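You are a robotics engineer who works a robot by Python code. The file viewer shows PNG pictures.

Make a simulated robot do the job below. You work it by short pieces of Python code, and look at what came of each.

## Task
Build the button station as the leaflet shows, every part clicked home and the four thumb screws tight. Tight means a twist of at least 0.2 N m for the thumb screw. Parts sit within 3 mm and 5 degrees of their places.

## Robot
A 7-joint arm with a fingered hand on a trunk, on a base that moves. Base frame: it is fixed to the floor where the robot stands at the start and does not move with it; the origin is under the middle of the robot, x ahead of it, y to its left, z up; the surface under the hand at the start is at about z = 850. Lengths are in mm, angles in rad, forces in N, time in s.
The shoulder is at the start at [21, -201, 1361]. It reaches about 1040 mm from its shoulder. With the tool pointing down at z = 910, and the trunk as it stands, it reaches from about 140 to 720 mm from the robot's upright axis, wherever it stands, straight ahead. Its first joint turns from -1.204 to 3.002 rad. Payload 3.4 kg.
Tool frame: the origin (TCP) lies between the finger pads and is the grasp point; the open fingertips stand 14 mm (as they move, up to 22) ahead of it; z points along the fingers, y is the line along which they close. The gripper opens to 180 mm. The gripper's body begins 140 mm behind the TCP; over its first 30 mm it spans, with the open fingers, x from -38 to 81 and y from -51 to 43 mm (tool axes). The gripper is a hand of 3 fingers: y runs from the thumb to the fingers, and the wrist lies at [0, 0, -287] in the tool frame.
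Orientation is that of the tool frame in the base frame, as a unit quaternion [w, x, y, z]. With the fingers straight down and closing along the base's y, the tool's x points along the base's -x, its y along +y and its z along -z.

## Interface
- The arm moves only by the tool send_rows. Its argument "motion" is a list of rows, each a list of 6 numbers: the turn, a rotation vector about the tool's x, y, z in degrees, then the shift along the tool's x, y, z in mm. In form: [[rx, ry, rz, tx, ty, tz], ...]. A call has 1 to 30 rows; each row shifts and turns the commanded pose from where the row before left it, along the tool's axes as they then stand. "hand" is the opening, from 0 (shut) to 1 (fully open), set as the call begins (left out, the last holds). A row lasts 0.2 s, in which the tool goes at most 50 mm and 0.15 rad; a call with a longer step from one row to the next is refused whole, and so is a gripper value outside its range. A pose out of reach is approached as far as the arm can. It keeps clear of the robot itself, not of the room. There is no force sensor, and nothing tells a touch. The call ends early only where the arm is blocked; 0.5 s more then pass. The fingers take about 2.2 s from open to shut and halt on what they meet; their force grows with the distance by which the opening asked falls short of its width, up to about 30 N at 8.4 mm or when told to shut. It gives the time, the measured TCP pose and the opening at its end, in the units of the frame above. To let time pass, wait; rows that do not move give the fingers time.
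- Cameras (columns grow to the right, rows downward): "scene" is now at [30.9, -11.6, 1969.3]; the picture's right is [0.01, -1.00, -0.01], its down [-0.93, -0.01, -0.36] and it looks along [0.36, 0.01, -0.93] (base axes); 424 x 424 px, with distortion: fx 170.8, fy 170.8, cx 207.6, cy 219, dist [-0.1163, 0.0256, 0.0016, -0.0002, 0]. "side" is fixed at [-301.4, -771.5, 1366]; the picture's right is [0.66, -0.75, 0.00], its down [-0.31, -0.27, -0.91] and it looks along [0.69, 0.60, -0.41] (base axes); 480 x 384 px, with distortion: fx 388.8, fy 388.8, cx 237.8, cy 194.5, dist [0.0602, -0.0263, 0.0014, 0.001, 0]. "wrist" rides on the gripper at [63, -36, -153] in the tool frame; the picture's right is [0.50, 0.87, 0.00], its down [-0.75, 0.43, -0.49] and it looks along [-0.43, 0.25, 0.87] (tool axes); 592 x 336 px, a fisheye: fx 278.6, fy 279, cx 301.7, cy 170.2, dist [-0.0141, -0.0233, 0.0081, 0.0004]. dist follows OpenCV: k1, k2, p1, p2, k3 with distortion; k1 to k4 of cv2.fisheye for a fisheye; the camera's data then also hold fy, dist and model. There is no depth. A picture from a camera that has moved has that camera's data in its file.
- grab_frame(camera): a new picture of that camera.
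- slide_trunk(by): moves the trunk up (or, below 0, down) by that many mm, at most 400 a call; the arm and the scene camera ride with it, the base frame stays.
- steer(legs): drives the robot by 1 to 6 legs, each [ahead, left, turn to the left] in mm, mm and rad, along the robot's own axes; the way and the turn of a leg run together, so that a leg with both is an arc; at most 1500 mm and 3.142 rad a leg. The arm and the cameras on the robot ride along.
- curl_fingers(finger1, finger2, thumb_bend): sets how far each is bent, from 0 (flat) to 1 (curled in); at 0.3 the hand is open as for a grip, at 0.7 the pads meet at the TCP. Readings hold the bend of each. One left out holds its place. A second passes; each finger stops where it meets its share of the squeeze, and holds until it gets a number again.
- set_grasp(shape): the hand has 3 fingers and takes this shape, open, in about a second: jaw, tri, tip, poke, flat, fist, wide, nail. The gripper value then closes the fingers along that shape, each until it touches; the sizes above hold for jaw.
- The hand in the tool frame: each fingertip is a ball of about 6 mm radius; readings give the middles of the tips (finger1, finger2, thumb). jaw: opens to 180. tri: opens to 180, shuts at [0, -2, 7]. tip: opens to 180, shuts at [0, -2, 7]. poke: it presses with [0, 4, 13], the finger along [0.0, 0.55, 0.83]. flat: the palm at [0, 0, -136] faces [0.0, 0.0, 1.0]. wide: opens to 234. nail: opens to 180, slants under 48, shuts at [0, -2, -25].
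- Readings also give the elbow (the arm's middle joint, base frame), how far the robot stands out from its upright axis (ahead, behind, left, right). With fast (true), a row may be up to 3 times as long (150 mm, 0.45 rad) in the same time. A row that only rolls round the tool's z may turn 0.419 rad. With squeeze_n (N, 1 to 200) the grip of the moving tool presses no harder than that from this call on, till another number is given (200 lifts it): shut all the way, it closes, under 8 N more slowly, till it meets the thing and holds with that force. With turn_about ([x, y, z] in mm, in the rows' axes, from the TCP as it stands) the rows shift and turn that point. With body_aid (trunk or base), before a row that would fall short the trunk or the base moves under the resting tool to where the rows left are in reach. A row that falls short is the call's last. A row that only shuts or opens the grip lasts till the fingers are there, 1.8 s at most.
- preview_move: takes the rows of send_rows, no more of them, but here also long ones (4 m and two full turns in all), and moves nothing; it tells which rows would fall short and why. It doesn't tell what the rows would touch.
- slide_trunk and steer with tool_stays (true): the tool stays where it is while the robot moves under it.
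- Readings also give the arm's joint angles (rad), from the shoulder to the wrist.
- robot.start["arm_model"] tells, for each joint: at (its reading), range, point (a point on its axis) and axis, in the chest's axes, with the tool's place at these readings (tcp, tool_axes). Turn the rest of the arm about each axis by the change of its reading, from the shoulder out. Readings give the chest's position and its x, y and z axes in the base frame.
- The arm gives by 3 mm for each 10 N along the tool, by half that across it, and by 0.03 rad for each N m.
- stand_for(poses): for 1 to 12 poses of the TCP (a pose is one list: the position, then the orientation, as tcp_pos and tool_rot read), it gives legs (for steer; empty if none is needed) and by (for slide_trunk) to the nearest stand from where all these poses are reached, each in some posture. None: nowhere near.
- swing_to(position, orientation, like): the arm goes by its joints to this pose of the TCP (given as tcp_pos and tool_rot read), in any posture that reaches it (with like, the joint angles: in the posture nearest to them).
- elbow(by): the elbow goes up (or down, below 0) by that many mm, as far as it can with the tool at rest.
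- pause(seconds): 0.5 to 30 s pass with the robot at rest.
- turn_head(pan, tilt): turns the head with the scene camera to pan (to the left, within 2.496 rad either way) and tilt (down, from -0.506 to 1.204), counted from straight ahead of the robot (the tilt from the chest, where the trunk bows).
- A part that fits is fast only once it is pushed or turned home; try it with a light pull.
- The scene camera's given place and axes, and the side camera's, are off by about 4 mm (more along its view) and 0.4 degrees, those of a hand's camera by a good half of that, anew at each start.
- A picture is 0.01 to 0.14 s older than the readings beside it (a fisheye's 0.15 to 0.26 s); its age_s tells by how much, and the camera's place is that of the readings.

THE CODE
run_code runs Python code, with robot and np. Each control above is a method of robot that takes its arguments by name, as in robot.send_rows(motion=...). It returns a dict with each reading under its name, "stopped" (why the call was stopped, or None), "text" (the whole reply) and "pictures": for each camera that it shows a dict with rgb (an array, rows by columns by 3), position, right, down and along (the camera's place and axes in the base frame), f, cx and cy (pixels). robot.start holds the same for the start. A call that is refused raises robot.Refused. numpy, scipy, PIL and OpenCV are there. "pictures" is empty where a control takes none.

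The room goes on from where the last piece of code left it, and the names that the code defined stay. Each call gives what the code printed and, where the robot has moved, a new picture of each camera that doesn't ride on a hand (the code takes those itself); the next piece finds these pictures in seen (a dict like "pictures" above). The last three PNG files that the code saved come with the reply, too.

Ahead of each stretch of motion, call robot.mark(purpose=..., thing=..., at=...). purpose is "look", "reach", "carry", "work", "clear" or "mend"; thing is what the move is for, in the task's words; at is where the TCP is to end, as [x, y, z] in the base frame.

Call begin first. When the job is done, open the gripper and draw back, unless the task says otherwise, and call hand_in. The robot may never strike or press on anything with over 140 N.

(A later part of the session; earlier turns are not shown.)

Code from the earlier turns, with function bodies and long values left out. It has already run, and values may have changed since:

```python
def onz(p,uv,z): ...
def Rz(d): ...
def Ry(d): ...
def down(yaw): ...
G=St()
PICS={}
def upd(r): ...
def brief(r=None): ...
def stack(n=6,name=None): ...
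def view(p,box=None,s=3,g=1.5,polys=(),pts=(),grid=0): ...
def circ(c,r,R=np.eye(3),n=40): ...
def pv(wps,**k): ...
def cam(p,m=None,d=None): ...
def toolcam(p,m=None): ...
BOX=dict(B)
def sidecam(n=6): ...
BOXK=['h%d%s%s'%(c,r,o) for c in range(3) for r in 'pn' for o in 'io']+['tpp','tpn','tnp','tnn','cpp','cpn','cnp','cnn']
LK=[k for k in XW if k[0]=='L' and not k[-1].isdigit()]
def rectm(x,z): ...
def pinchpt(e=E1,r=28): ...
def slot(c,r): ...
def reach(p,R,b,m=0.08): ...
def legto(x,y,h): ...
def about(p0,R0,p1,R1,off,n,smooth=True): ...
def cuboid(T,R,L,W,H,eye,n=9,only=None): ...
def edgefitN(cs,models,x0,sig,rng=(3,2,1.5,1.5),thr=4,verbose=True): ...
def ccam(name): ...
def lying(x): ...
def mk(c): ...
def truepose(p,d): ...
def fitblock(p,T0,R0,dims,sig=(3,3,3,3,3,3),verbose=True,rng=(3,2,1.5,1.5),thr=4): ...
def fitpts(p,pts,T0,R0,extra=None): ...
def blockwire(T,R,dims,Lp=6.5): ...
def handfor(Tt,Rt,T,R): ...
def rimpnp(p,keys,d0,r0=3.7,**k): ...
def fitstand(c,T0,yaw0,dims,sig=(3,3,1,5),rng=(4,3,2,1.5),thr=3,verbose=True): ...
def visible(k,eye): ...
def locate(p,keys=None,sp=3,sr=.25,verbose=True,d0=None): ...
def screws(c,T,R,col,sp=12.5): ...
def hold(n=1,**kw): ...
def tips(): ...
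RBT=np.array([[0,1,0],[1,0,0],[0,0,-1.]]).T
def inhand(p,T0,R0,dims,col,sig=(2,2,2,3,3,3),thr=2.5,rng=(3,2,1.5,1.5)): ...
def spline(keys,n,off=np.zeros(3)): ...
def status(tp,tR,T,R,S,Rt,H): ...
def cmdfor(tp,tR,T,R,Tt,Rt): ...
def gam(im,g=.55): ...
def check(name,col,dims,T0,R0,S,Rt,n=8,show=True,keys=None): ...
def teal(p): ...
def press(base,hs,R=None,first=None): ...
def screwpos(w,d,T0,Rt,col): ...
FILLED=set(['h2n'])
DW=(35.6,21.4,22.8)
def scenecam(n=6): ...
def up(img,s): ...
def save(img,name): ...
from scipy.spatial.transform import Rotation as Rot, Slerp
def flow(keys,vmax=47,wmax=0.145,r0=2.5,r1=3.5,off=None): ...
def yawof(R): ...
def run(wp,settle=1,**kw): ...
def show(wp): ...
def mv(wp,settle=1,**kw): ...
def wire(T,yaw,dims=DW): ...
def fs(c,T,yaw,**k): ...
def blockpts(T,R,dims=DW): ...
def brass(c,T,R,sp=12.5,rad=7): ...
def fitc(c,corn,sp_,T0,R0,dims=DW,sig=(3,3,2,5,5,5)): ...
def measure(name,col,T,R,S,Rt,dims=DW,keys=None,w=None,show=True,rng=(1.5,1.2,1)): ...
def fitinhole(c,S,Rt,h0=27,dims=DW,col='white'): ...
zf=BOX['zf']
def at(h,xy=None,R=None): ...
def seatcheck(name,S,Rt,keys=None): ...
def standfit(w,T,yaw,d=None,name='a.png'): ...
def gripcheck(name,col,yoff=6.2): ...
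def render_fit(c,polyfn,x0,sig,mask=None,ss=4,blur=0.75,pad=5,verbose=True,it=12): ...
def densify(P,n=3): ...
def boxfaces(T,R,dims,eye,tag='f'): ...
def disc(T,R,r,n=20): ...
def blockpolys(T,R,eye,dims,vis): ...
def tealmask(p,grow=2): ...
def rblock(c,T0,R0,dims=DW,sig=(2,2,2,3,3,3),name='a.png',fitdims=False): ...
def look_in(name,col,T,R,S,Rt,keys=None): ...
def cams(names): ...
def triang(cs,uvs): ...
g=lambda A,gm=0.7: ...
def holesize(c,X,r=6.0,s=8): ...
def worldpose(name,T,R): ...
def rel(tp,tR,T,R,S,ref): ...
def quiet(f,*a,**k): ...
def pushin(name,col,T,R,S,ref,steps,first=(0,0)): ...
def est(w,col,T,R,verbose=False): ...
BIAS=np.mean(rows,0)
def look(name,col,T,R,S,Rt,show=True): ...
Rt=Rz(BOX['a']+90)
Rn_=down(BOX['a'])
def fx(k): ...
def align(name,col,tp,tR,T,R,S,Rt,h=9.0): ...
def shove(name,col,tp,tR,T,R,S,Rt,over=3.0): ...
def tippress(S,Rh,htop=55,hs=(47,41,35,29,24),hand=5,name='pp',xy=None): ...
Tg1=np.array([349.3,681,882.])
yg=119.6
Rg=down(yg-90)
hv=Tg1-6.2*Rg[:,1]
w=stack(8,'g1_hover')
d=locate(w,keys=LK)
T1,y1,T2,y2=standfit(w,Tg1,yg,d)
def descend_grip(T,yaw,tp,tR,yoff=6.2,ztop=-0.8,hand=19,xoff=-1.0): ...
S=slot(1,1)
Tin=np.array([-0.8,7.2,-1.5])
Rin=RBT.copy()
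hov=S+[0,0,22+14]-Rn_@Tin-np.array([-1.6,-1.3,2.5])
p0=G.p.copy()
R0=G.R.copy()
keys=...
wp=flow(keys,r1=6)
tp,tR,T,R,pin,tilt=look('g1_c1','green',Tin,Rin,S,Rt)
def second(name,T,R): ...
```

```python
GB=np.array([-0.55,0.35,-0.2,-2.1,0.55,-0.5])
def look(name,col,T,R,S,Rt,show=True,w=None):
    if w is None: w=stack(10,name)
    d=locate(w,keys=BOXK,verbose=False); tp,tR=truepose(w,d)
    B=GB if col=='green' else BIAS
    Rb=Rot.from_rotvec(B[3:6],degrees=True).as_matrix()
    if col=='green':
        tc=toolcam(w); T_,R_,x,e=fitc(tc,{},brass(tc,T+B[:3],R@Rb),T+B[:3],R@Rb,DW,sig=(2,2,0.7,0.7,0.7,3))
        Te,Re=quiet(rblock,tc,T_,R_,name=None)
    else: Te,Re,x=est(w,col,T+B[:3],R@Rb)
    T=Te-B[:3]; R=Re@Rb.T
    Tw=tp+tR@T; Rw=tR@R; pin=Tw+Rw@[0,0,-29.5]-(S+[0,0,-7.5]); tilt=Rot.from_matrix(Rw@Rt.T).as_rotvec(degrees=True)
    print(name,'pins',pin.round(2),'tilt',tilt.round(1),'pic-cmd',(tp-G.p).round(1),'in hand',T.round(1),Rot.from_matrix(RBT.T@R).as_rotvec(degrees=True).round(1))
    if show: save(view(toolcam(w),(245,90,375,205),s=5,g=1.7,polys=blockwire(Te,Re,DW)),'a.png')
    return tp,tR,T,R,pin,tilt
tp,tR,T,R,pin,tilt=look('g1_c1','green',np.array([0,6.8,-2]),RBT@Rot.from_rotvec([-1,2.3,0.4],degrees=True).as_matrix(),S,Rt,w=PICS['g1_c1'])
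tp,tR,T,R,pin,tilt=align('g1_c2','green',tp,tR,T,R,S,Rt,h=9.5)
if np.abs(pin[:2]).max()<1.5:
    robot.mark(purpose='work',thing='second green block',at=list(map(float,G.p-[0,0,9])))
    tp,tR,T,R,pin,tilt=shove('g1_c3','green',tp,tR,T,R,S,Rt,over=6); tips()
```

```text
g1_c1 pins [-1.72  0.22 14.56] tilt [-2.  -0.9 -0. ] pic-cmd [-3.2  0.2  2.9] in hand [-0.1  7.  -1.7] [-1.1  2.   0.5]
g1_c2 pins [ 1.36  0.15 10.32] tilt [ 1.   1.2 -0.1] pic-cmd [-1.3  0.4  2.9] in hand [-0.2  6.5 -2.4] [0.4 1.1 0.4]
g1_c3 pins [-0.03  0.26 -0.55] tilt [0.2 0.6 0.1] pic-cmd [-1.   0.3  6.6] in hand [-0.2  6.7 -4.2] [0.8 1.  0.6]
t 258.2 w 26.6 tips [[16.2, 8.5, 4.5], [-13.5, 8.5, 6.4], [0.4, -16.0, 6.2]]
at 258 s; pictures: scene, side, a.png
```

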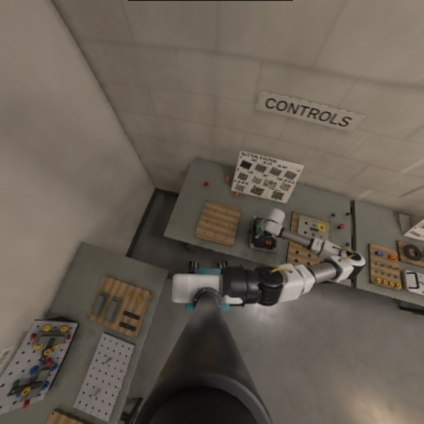

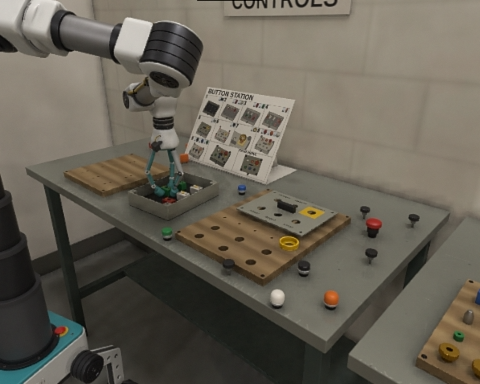

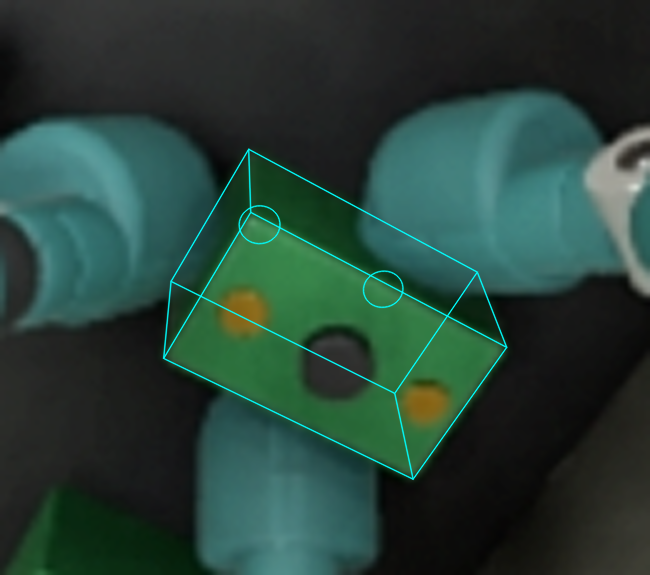

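```python
q=G.p.copy()
quiet(mv,[(q+[0,0,3],G.R),(q+[0,0,6],G.R),(q+[0,0,9],G.R)],settle=2,squeeze_n=15); tips()
tp,tR,T,R,pin,tilt=look('g1_c4','green',T+[0,0,2],R,S,Rt)
for i in range(2):
    if pin[2]>0.7 or np.abs(tilt[:2]).max()>1.8: break
    q=G.p.copy()
    quiet(mv,[(q+[0,0,1.3],G.R),(q+[0,0,2.6],G.R)],settle=2)
    tp,tR,T,R,pin,tilt=look('g1_c%d'%(5+i),'green',T+[0,0,0.7],R,S,Rt); tips()
```

```text
t 259.3 w 24.4 tips [[16.0, 8.7, 5.9], [-14.0, 8.1, 7.0], [0.2, -14.3, 5.8]]
g1_c4 pins [-0.47 -0.06  0.34] tilt [ 0.1  0.9 -0. ] pic-cmd [-1.3 -1.1 -1.2] in hand [-0.2  7.9 -3.9] [0.8 1.1 0.5]
g1_c5 pins [-0.87  0.03  6.61] tilt [-1.4  1.1 -0.4] pic-cmd [-1.5 -0.8  2.2] in hand [-0.2  8.5 -4.1] [1.2 2.5 0.1]
t 260.2 w 24.2 tips [[16.0, 8.7, 5.9], [-14.0, 8.1, 7.0], [0.2, -14.3, 5.8]]
at 260 s; pictures: scene, side, a.png
```

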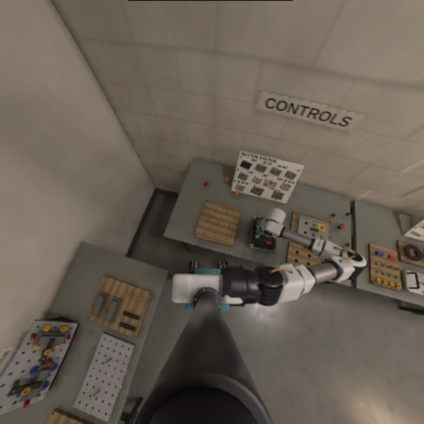

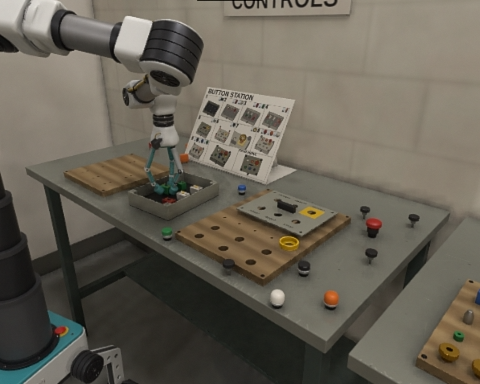

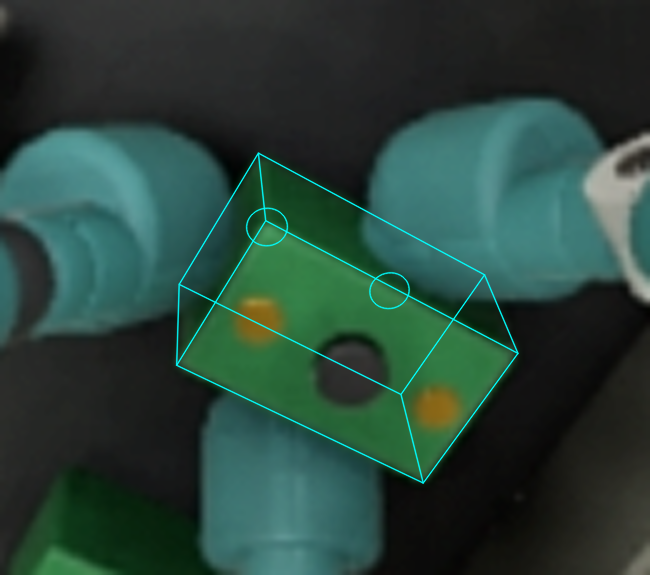

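```python
cp,cR=cmdfor(tp,tR,T,R,S+[0,0,22],Rt)
quiet(mv,[(G.p+[0,0,5],G.R),(cp+[0,0,12],cR),(cp+[0,0,9.5],cR)],settle=2)
tp,tR,T,R,pin,tilt=look('g1_d1','green',T,R,S,Rt)
if np.abs(pin[:2]).max()<1.5:
    tp,tR,T,R,pin,tilt=shove('g1_d2','green',tp,tR,T,R,S,Rt,over=10); tips()
```

```text
g1_d1 pins [ 0.2   0.27 10.25] tilt [-1.1 -0.7  0.2] pic-cmd [-0.9 -0.4  1.9] in hand [ 0.5  9.  -5.1] [0.7 3.6 0.2]
g1_d2 pins [-0.36 -0.16  0.59] tilt [-0.1  0.1  0.3] pic-cmd [-1.1 -2.1  8.2] in hand [ 0.5 10.9 -9.4] [1.  3.5 0.7]
t 263.4 w 26.6 tips [[15.5, 7.2, 5.0], [-14.4, 6.3, 6.3], [0.1, -11.6, 4.0]]
at 263 s; pictures: scene, side, a.png
```

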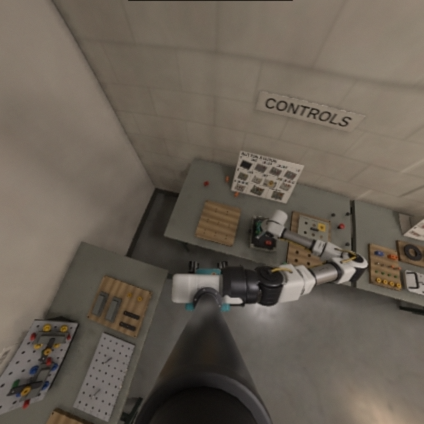

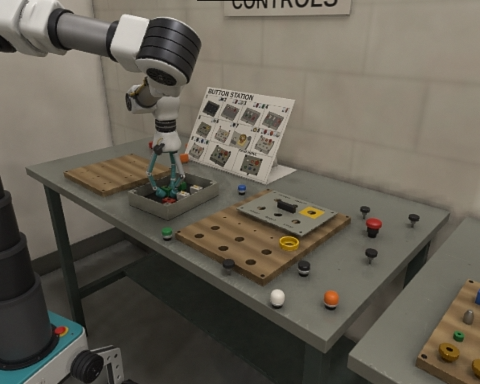

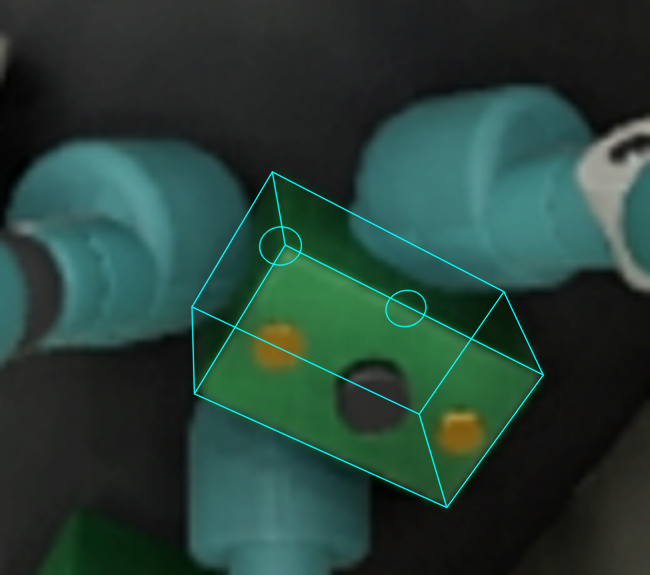

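```python
q=G.p.copy()
quiet(mv,[(q+[0,0.8,5],G.R),(q+[0,1,9.7],G.R)],settle=2,squeeze_n=7)
tp,tR,T,R,pin,tilt=look('g1_d3','green',T+[0,-1,2],R,S,Rt)
if pin[2]<1.6:
    c=tippress(S,Rn_,xy=S[:2]+[1.3,0.3],hs=(47,41,35,29,23)); save(view(c,(200,40,420,260),s=3,g=1.6),'b.png')
    print('first green:'); fitinhole(c,slot(2,1),Rt,23)
```

```text
g1_d3 pins [-0.47  0.49 -0.04] tilt [1.  0.8 0.4] pic-cmd [-1.5 -1.9  1.5] in hand [-0.1  9.5 -5.8] [1.5 2.3 0.9]
t 270.9 w 10.5 tips [[6.4, 3.2, 4.7], [-5.3, 3.5, 4.8], [0.3, -7.7, 5.0]]
press: pic-cmd [-1.   0.5 13.3] tcp above floor 36.3
first green:
h, lean [23.4  0.4  0.3] top-S [ 0.2  0.1 23.4] res [-0.6  0.2  0.4 -0.3  0.1  0.1  0.1]
at 271 s; pictures: scene, side, a.png, b.png
```

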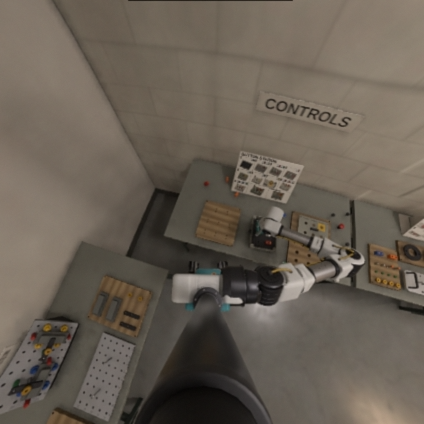

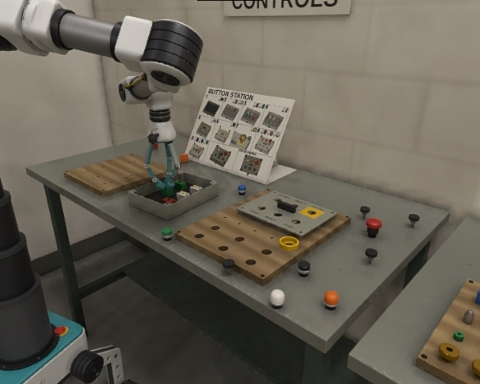

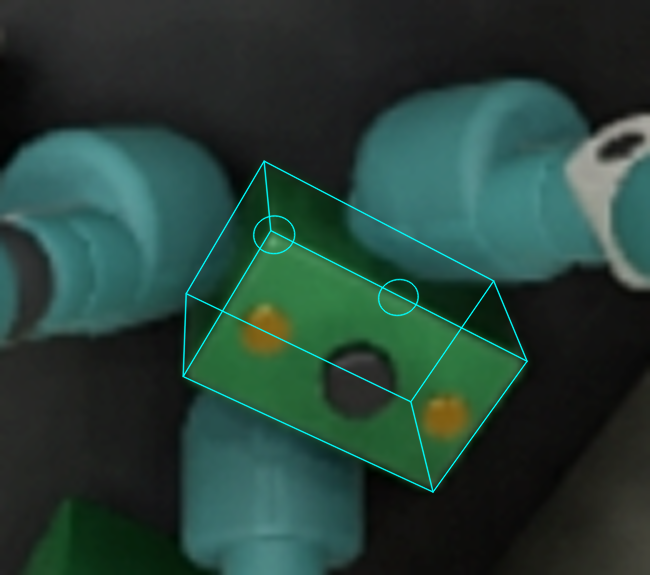

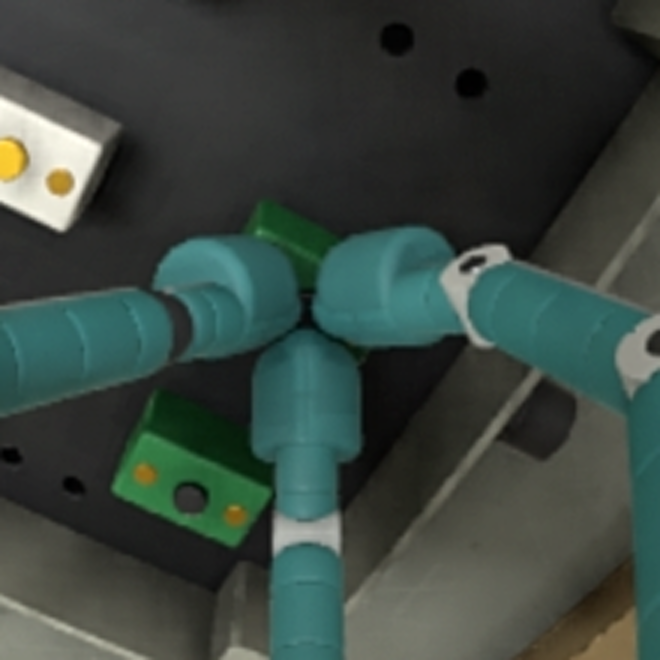

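```python
FILLED.add('h1p')
sc=scenecam(); sd=sidecam()
A=view(sc,(140,225,280,330),s=7,g=1.7); B=view(sd,(0,150,260,384),s=3.2,g=1.9)
save(A,'a.png'); save(B,'b.png')
bx,by,bh=G.r['robot x, y, heading']; print(bx,by,bh,G.r['stands out'])
def tobase(X): return (Rz(-np.degrees(bh))@(np.array(X)-[bx,by,0])).round(0)
for nm,uv,z in [('casterL',(194,263),100),('casterR',(223,263),100),('tealF',(208,269.5),300),('tealBL',(189,309),300),('tealBR',(227,309),300)]:
    print(nm,tobase(onz(sc,np.array(uv,float),z)))
print(robot.stand_for(poses=[[682,570,882]+list(Rot.from_matrix(down(40.4)).as_quat()[[3,0,1,2]])])['text'])
```

```text
-21.0 380.4 0.246 [412.0, 261.0, 258.0, 651.0]
casterL [246. 149. 100.]
casterR [ 249. -163.  100.]
tealF [163.  -3. 300.]
tealBL [-188.  164.  300.]
tealBR [-184. -176.  300.]
legs: [[75.0, 75.0, 0.0]]
by: -300.0
at 271 s; pictures: scene, side, a.png, b.png
```

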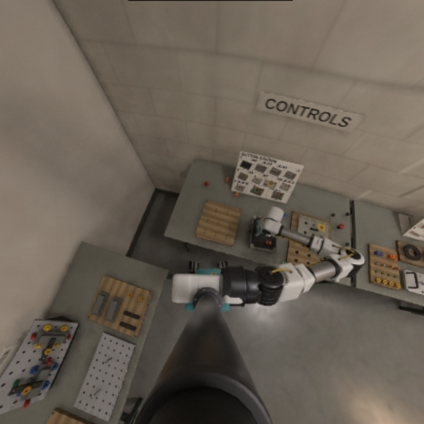

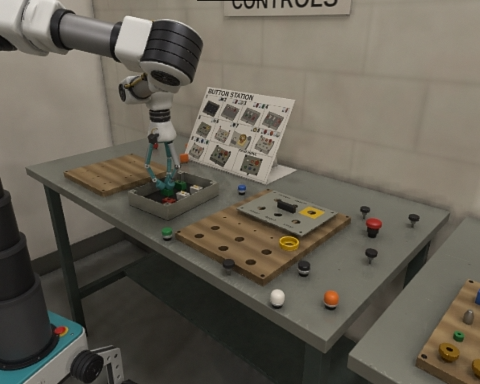

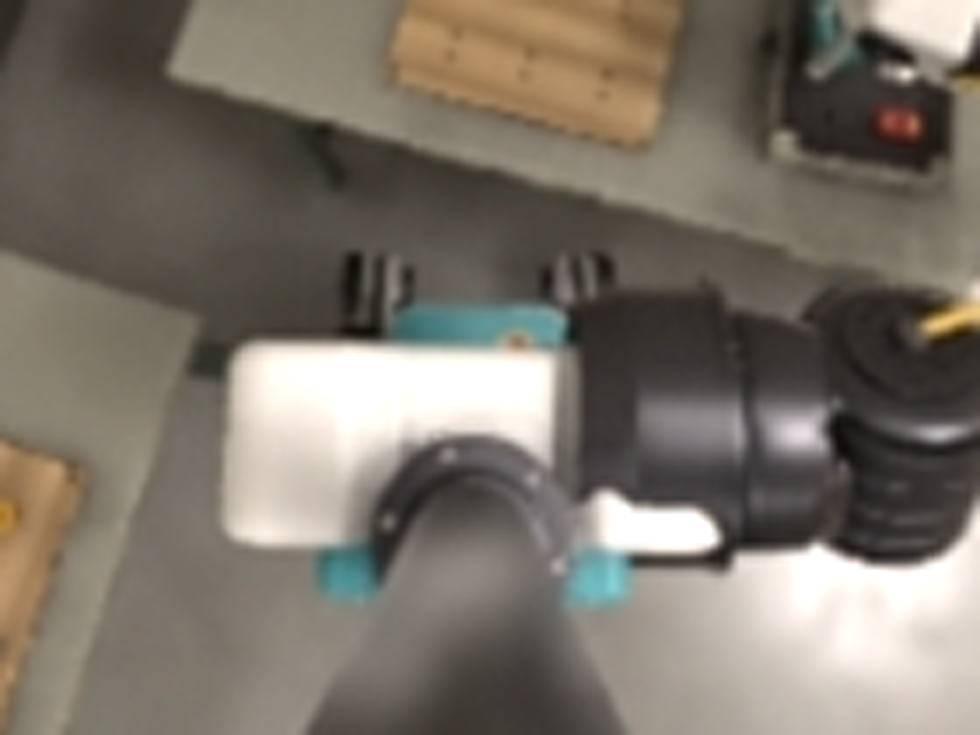

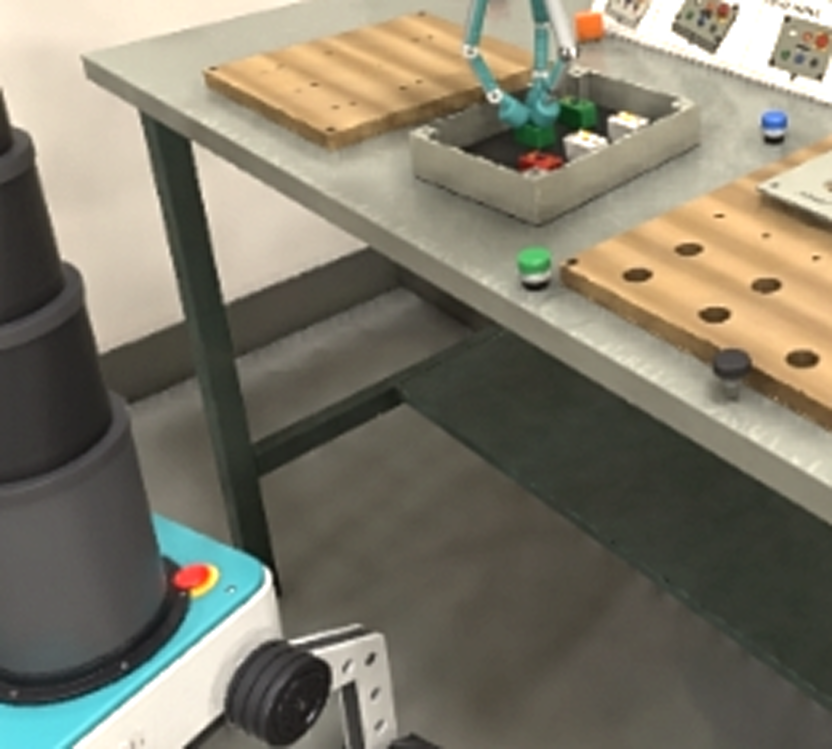

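```python
Tr2=np.array([682,574.5,882.]); th=5.5
Rg=down(-139.6)@Ry(th); print(Rg[:,2])
hv=Tr2-down(-139.6)@np.array([0,6.2,0]); hv[2]=908
p0=np.array([G.p[0],G.p[1],zf+52]);R0=G.R.copy()
keys=[(p0,R0),(p0+[12,22,22],down(-6)),(np.array([520,320,945.]),down(-65)@Ry(1)),(np.array([645,520,938.]),down(-124)@Ry(4.8)),(hv+[0,0,14],Rg),(hv,Rg)]
wp=flow(keys,r0=1.5); print(len(wp))
Rpl=Rn_@Ry(th); Sx=slot(0,1)
pv([at(52)]+wp+[(hv-[0,0,31],Rg)],v=50,w=0.15)
for z in (876,895,915,930):
    t=robot.preview_move(motion=run([(np.array([Sx[0]+1,Sx[1]-7,z]),Rpl)]))['text']; print(z,t[:100].replace('\n',' '))
```

```text
[ 0.07  0.06 -1.  ]
21
23 every row is in reach
fingertips at the last pose, as now bent (base frame): [[689.0, 579.0, 873.0], [679.0, 573.0, 872.0], [676.0, 584.0, 872.0]]
876 every row is in reach fingertips at the last pose, as now bent (base frame): [[333.0, 129.0, 871.0],
895 every row is in reach fingertips at the last pose, as now bent (base frame): [[333.0, 129.0, 890.0],
915 every row is in reach fingertips at the last pose, as now bent (base frame): [[333.0, 129.0, 910.0],
930 every row is in reach fingertips at the last pose, as now bent (base frame): [[333.0, 129.0, 925.0],
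at 271 s; pictures: scene, side
```

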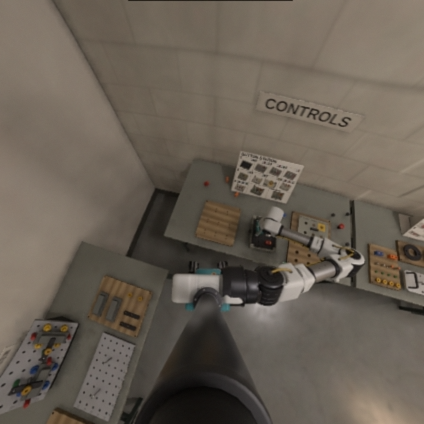

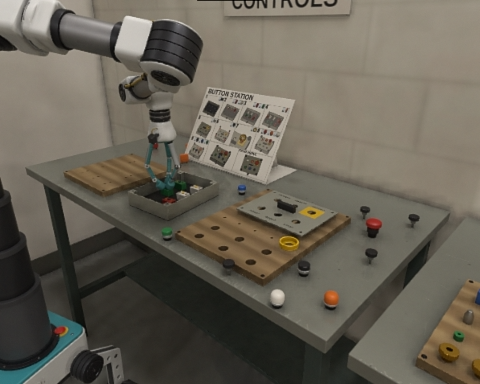

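```python
robot.mark(purpose='reach',thing='second red block',at=[float(hv[0]),float(hv[1]),882])
quiet(mv,[at(32),at(42),at(52)],settle=0)
mv(wp,settle=2,hand=33/180,squeeze_n=7)
w=stack(8,'r2_hover'); save(up(w['rgb'],2),'w.png')
d=locate(w,keys=LK); tp,tR=truepose(w,d); print(tp-G.p,yawof(tR)-yawof(G.R))
T1,y1,T2,y2=standfit(w,Tr2,-49.6,d); print('in tool',tR.T@(T1-tp),tR.T@(T2-tp))
```

```text
t 277.4 stop None tcp [681.5 579.4 910.9] err [3.52 0.18 2.9 ] rot err deg [ 0.25 -0.15 -0.33] w 31.4 q [ 1.21  0.01 -1.29  0.84  1.08 -1.42  1.91]
loc d [ 0.85 -2.92  1.02  0.02 -0.02 -0.26] sd [2.29 1.74 1.87 0.23 0.21 0.3 ] n 3 med 0.38 []
[ 3.17 -1.87  2.45] -0.7048188559103323
screws [681.5 571.1 882. ] -50.1 spacing 24.98
fit [681.61 571.08 881.63 -49.92] sd [0.07 0.17 0.44 0.27] n 49 med|e| 0.12
in tool [-6.47  5.08 27.94] [-6.45  5.19 28.32]
at 277 s; pictures: scene, side, w.png, a.png
```

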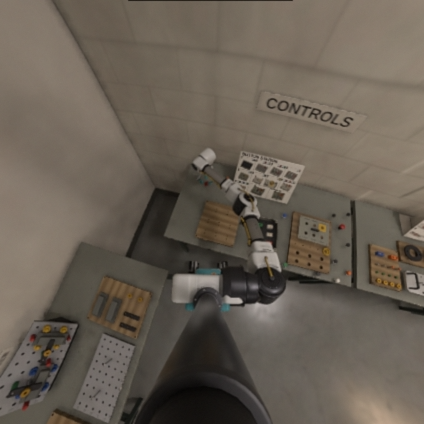

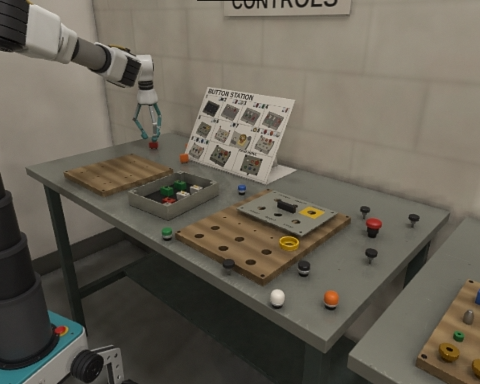

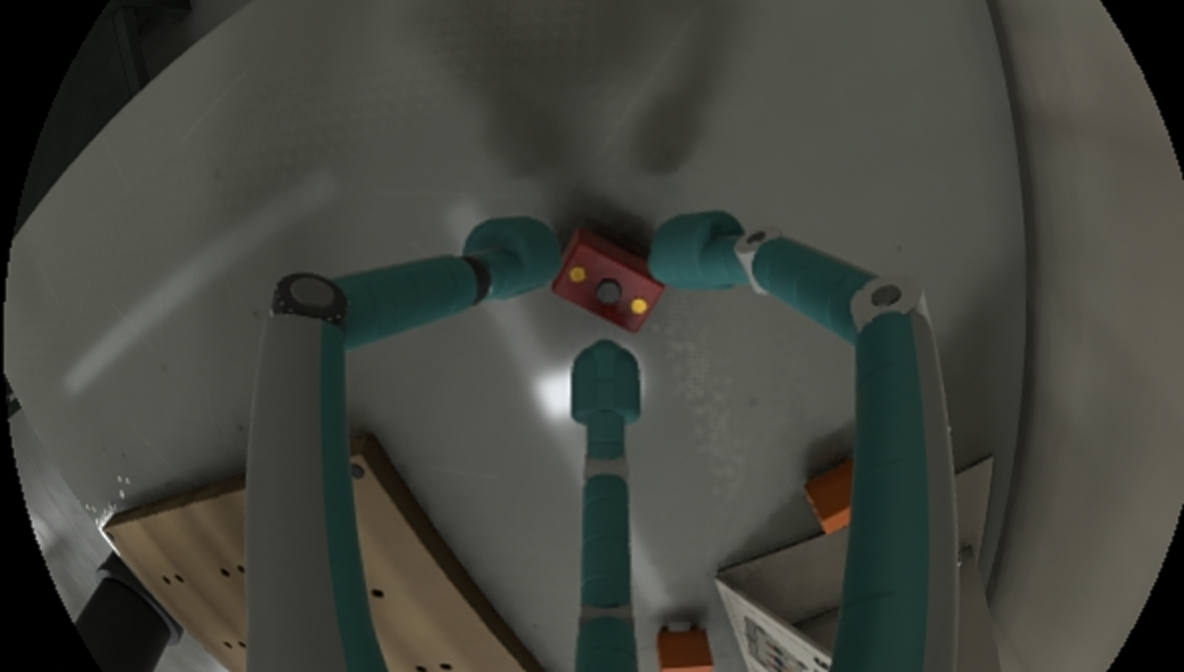

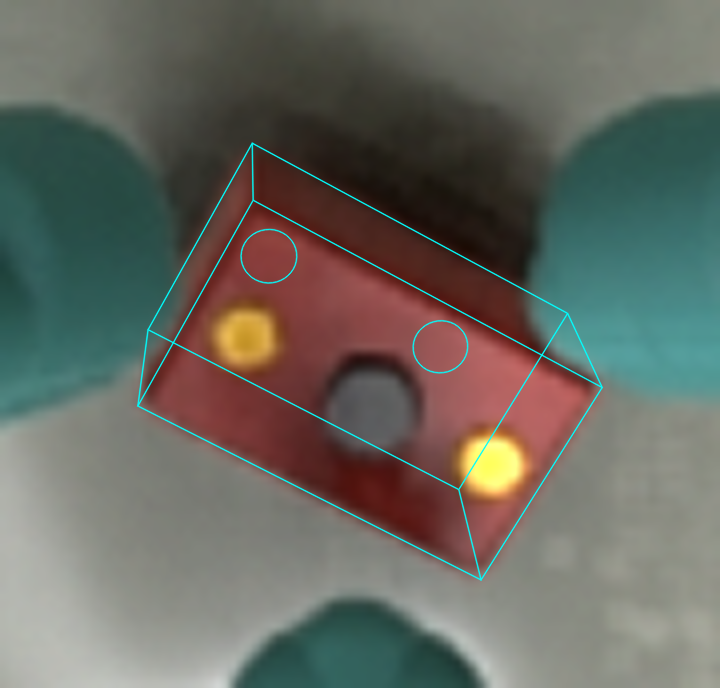

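```python
descend_grip((T1+T2)/2,(y1+y2)/2,tp,tR,xoff=-0.3)
w=stack(8,'r2_grip'); Rin=Ry(-th)@RBT
Te,Re,x=est(w,'red',np.array([-0.3,6.2,-0.8]),Rin); print(Te,Rot.from_matrix(RBT.T@Re).as_rotvec(degrees=True),Rot.from_matrix(RBT.T@Rin).as_rotvec(degrees=True))
save(view(toolcam(w),(245,90,375,205),s=5,g=1.7,polys=blockwire(Te,Re,DW)),'a.png')
S=slot(0,1); Tin=Te-BIAS[:3]+[0,0.8,0]; Rin=Re@Rot.from_rotvec(BIAS[3:6],degrees=True).as_matrix().T
Rpl=Rt@Rin.T; print(Rpl[:,2],yawof(Rpl))
hov=S+[0,0,22+14]-Rpl@Tin-np.array([-2,0,2.5])
p0=G.p.copy();R0=G.R.copy()
keys=[(p0,R0),(p0+[-3,-2,40],R0),(np.array([540,400,948.]),down(-85)@Ry(4)),(np.array([392,205,944.]),down(-14)@Ry(5)),(hov+[6,8,37],Rpl),(hov+[0.5,0.5,14],Rpl),(hov,Rpl)]
wp=flow(keys,r1=6); print(len(wp)); show(wp[-10:]); pv(wp,v=50,w=0.15)
```

```text
t 278.6 stop None tcp [677.6 577.5 879.8] err [ 2.91 -0.47  1.19] rot err deg [ 0.25 -0.14 -0.77] w 31.4 q [ 1.17 -0.01 -1.3   0.79  1.06 -1.38  1.89]
t 279.6 w 23.6 tips [[14.5, 8.2, 5.5], [-14.7, 8.7, 6.4], [1.0, -14.7, 6.1]]
[-0.18  7.94 -1.74] [1.11 3.78 0.08] [-5.5  0.   0. ]
[ 0.02  0.05 -1.  ] 3.7327366054585127
24
[438. 269. 946.] -35.9 4.7
[421. 247. 946.] -27.8 4.8
[405. 224. 945.] -19.7 4.9
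[387. 197. 944.] -11.8 4.3
[371. 170. 941.] -4.9 2.5
[358. 147. 937.] 0.8 2.6
[346. 127. 926.] 3.7 3.2
[343. 123. 908.] 3.7 3.2
[342. 122. 897.] 3.7 3.2
[342. 122. 893.] 3.7 3.2
24 would fall short: row 20, 21 (row 20: joint 4, 6 at its end (1 is at the shoulder); short by 8.0 mm and 0.035 rad; another posture of the arm reaches the last pose; with body_aid the robot looks for a place from which the rows are in reach)
fingertips at the last pose, as now bent (base frame): [[326.0, 131.0, 887.0], [356.0, 134.0, 887.0], [342.0, 110.0, 887.0]]
at 280 s; pictures: scene, side, a.png
```

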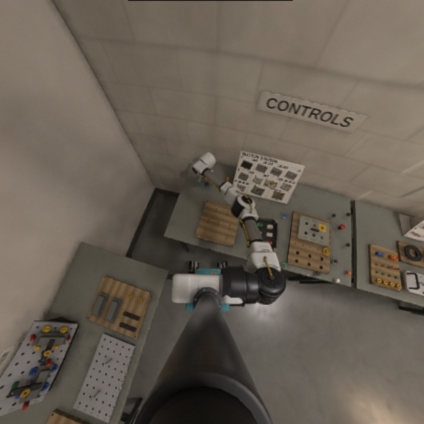

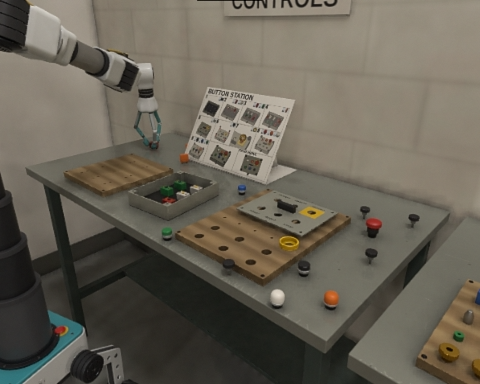

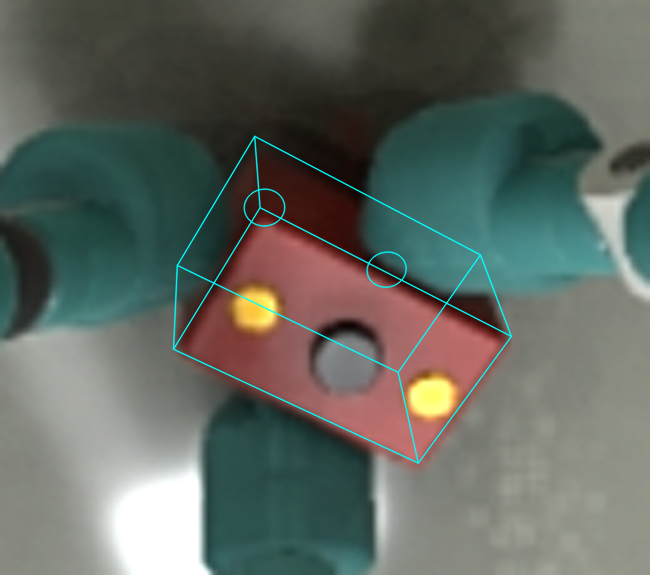

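```python
robot.mark(purpose='carry',thing='second red block',at=[342,122,884])
upd(robot.slide_trunk(by=65)); brief(); print(G.p, G.r['trunk travel left (down, up)'],G.r['chest position']); tips()
w=stack(8,'r2_lift')
Te,Re,x=est(w,'red',Te,Re); print(Te,Rot.from_matrix(RBT.T@Re).as_rotvec(degrees=True))
Ta,Ra=second('r2_lift',Te,Re)
save(view(toolcam(w),(245,90,375,205),s=5,g=1.7,polys=blockwire(Te,Re,DW)),'a.png')
```

```text
t 281.1 stop None tcp [676.9 575.4 942.8] err [ 2.21 -2.57 64.19] rot err deg [ 0.27  0.11 -0.51] w 23.6 q [ 1.03 -0.19 -0.7   0.64  0.49 -1.49  1.67]
[674.69 577.97 878.61] [-530.0, 12.0] [-16.7, 378.5, 1425.4]
t 281.1 w 23.6 tips [[14.7, 9.0, 5.3], [-14.7, 8.7, 6.4], [1.0, -14.7, 6.1]]
[-0.43  8.43 -1.37] [0.99 3.01 0.08]
render fit [-2.1  9.7  0.3] [0.  2.6 0.3]
at 281 s; pictures: scene, side, b.png, a.png
```

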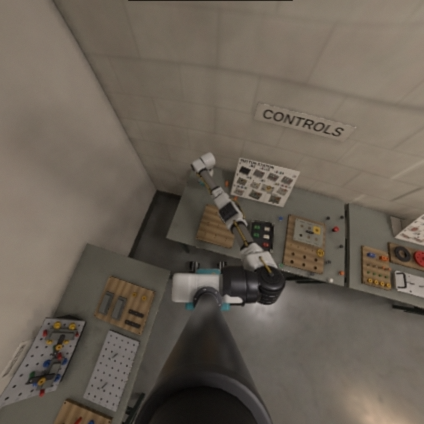

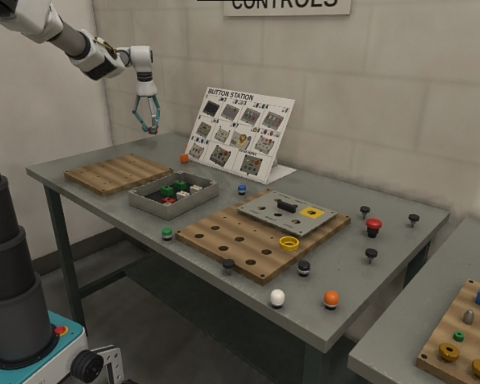

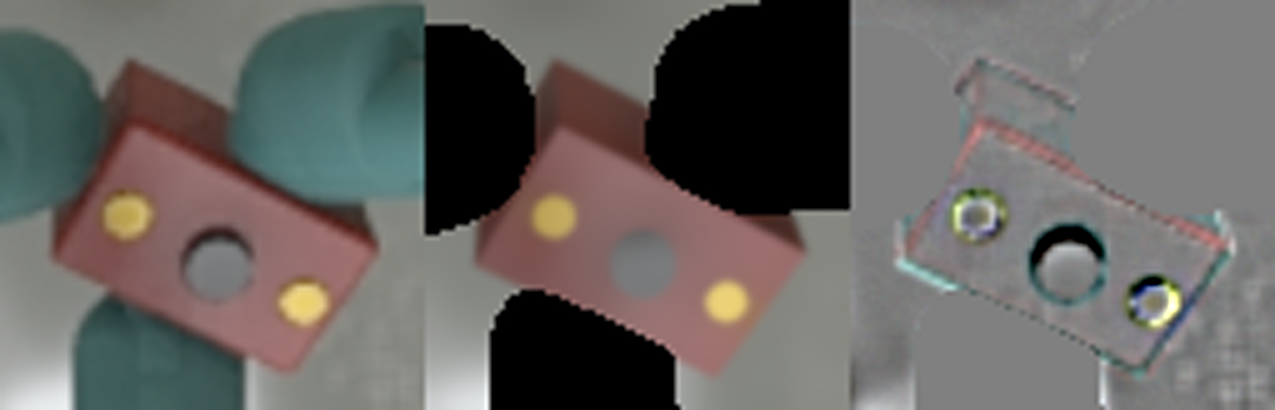

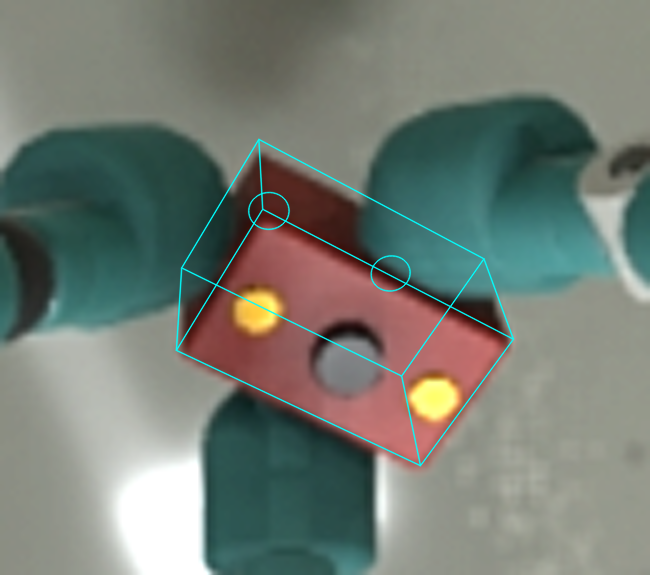

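```python
G.p=G.p+[0,0,65]; print(G.r['elbow'])
Tin=Te-BIAS[:3]; Rin=Re@Rot.from_rotvec(BIAS[3:6],degrees=True).as_matrix().T
Rpl=Rt@Rin.T
hov=S+[0,0,22+14]-Rpl@Tin-np.array([-2,0,2.5])
p0=G.p.copy();R0=G.R.copy()
keys=[(p0,R0),(np.array([540,400,950.]),down(-85)@Ry(3)),(np.array([385,200,946.]),down(-14)),(hov+[4,6,38],Rpl),(hov+[0.5,0.5,14],Rpl),(hov,Rpl)]
wp=flow(keys,r1=6); print(len(wp)); t=pv(wp,v=50,w=0.15)
if 'every row' in t:
    mv(wp,settle=2); tips(); print(G.r['elbow'])
    tp,tR,T,R,pin,tilt=look('r2_c1','red',Tin,Rin,S,Rt); locate(PICS['r2_c1'],keys=BOXK)
    w=PICS['r2_c1']; c=cam(w,None,locate(w,keys=BOXK,verbose=False)); save(view(c,(90,0,480,300),s=2.6,g=1.9,polys=[circ(fx(k),3.6) for k in BOXK if k[:3] not in FILLED]),'b.png')
```

```text
[347.1, 359.9, 1253.4]
23
23 every row is in reach
fingertips at the last pose, as now bent (base frame): [[325.0, 133.0, 887.0], [355.0, 134.0, 887.0], [342.0, 110.0, 887.0]]
t 286.7 stop None tcp [338.7 123.6 894. ] err [-2.95  1.27  0.25] rot err deg [ 0.22 -0.05 -0.71] w 23.2 q [ 0.15  1.42 -0.99  2.39  0.78 -1.12 -0.3 ]
t 286.7 w 23.2 tips [[14.7, 9.0, 5.3], [-14.5, 8.4, 6.1], [1.0, -14.7, 6.1]]
[163.3, -169.2, 1341.9]
r2_c1 pins [-0.84  1.74 13.28] tilt [ 2.2 -1.2 -0.5] pic-cmd [-3.7  0.1  2.1] in hand [-0.8  9.3 -0.8] [-0.2  0.3  0.6]
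loc d [-0.97 -1.36  1.74 -0.04  0.19 -0.12] sd [0.11 0.11 0.27 0.12 0.09 0.05] n 7 med 0.18 []
at 287 s; pictures: scene, side, a.png, b.png
```

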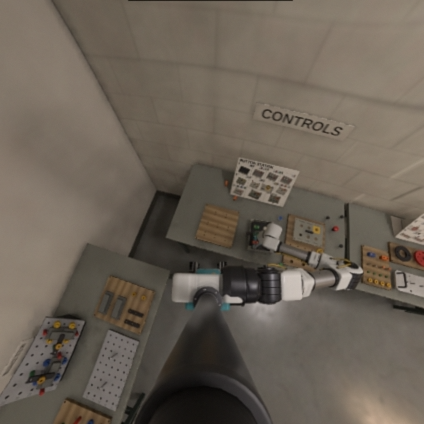

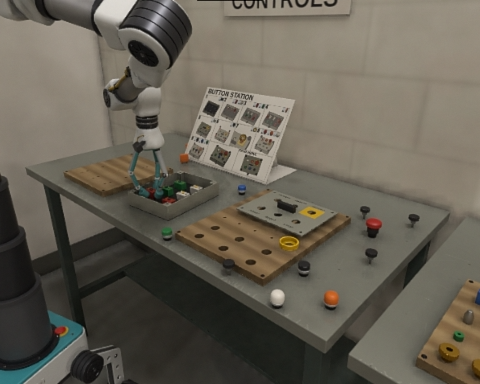

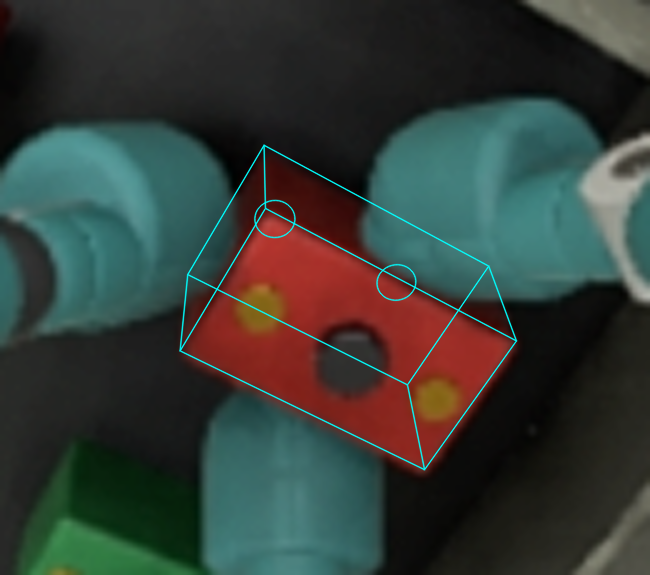

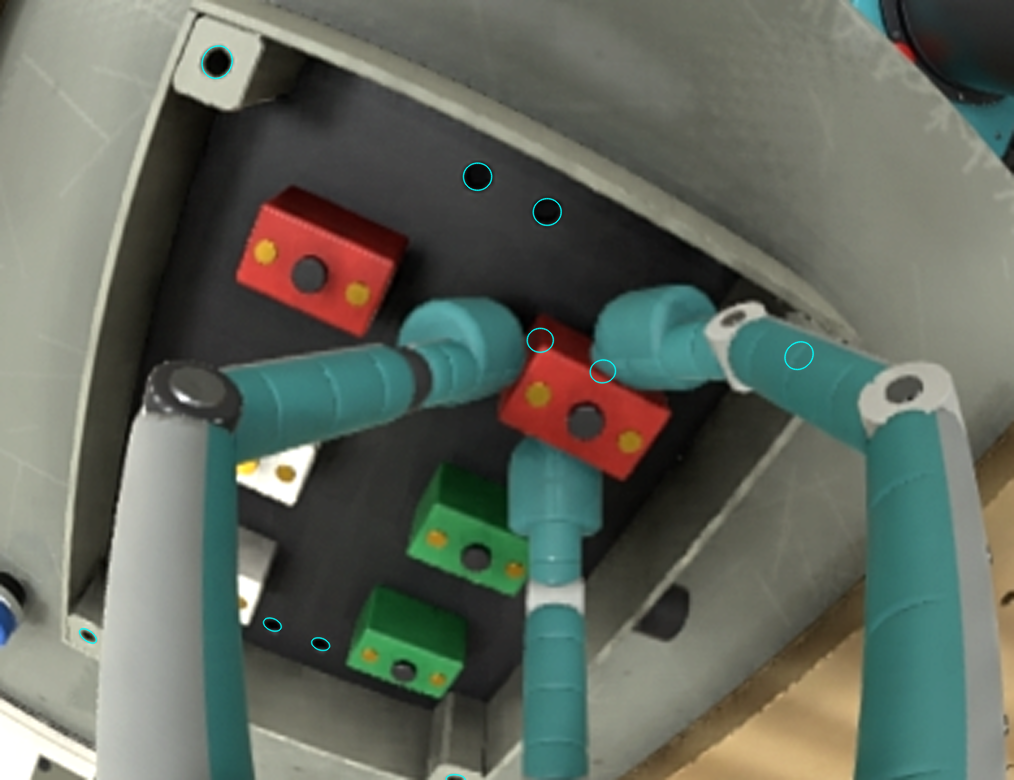

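```python
second('r2_c1',T,R)
for n,T_ in (('r1_c8',[-2,8.8,-3]),('r1_c9',[-2,8.8,0])):
    Ta,Ra=quiet(rblock,toolcam(PICS[n]),np.array(T_),RBT@Rot.from_rotvec([4,4,0],degrees=True).as_matrix(),name=None); ww=PICS[n]; tp_,tR_=truepose(ww,locate(ww,keys=BOXK,verbose=False)); print(n,'seated render tilt err',Rot.from_matrix(Rz(BOX['a']-90).T@tR_@Ra).as_rotvec(degrees=True).round(1),(Ta-tR_.T@(slot(0,-1)+[0,0,22]-tp_)).round(1))
Rm=RBT@Rot.from_rotvec([0.5,1.3,0.5],degrees=True).as_matrix()
tp,tR,T,R,pin,tilt=align('r2_c2','red',tp,tR,T,Rm,S,Rt,h=9.5)
Rm=Rm@Rot.from_rotvec(0.5*Rot.from_matrix(Rm.T@R).as_rotvec()).as_matrix()
pin=tp+tR@(T+Rm@[0,0,-29.5])-(S+[0,0,-7.5]); print(pin)
if np.abs(pin[:2]).max()<1.6:
    robot.mark(purpose='work',thing='second red block',at=list(map(float,G.p-[0,0,9])))
    tp,tR,T,R,pin,tilt=shove('r2_c3','red',tp,tR,T,Rm,S,Rt,over=6); tips()
```

```text
render fit [-1.3  9.6 -0.2] [-2.1  0.4  0.4]
r1_c8 seated render tilt err [-0.6  0.9 -0.6] [-0.8  0.6  0.7]
r1_c9 seated render tilt err [-0.1  1.6 -0.6] [-0.4  0.5  0. ]
r2_c2 pins [2.03 1.13 9.4 ] tilt [ 1.2 -1.3  0.4] pic-cmd [-2.2  0.5  2.1] in hand [-0.8  9.4 -0.7] [-1.   0.3  0.5]
[1.65 0.84 9.39]
at 288 s; pictures: scene, side, b.png, a.png
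```

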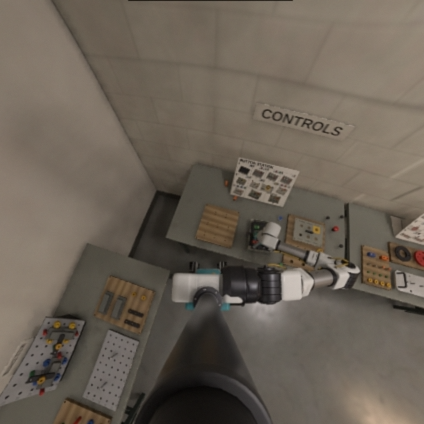

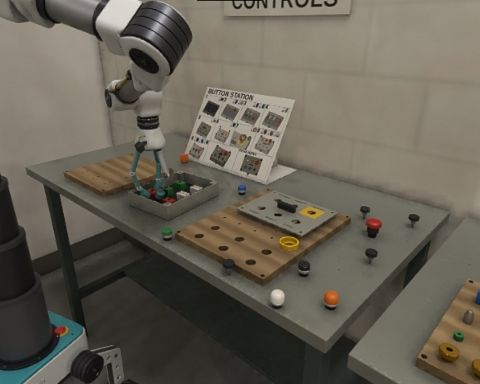

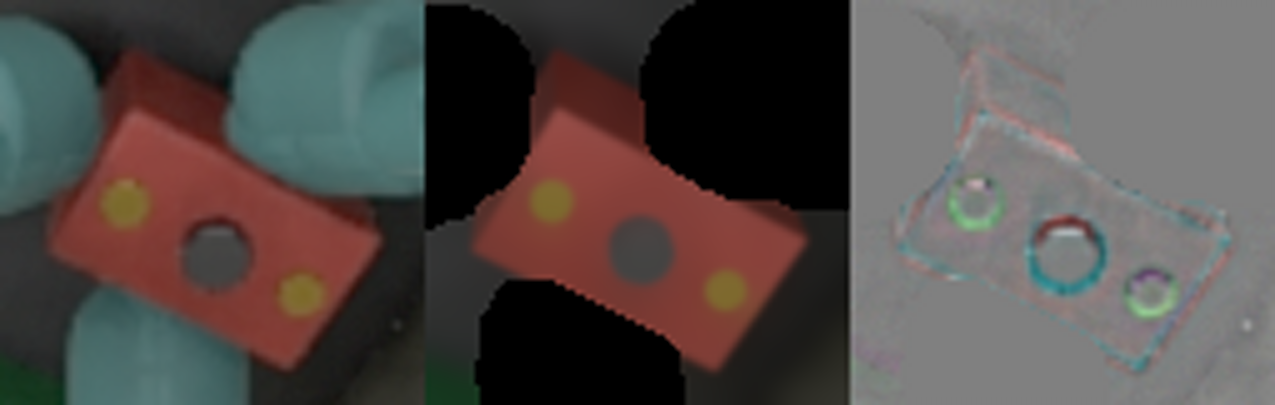

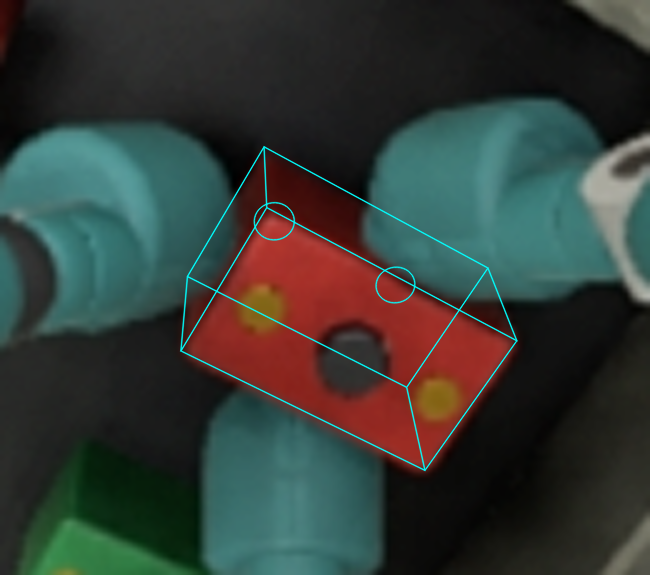

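```python
def shove(name,col,tp,tR,T,R,S,Rt,over=3.0,h0=9.5):
    cp,cR=cmdfor(tp,tR,T,R,S+[0,0,22],Rt)
    quiet(mv,[(cp+[0,0,h],cR) for h in (h0,8.3,6,3,0,-over)],settle=2)
    return look(name,col,T+[0,0,-1.5],R,S,Rt)
Rm=RBT@Rot.from_rotvec([-1.1,-0.1,0.6],degrees=True).as_matrix()
robot.mark(purpose='work',thing='second red block',at=list(map(float,G.p-[0,0,9])))
tp,tR,T,R,pin,tilt=shove('r2_c3','red',tp,tR,T,Rm,S,Rt,over=5); tips()
```

```text
r2_c3 pins [0.15 0.6  0.06] tilt [0.8 0.2 0.1] pic-cmd [-1.8  0.9  5.9] in hand [-0.6  9.2 -1.9] [-0.8 -0.6  0.7]
t 289.5 w 23.9 tips [[14.7, 9.0, 5.3], [-13.8, 8.1, 5.6], [1.0, -14.7, 6.1]]
at 290 s; pictures: scene, side, a.png
```

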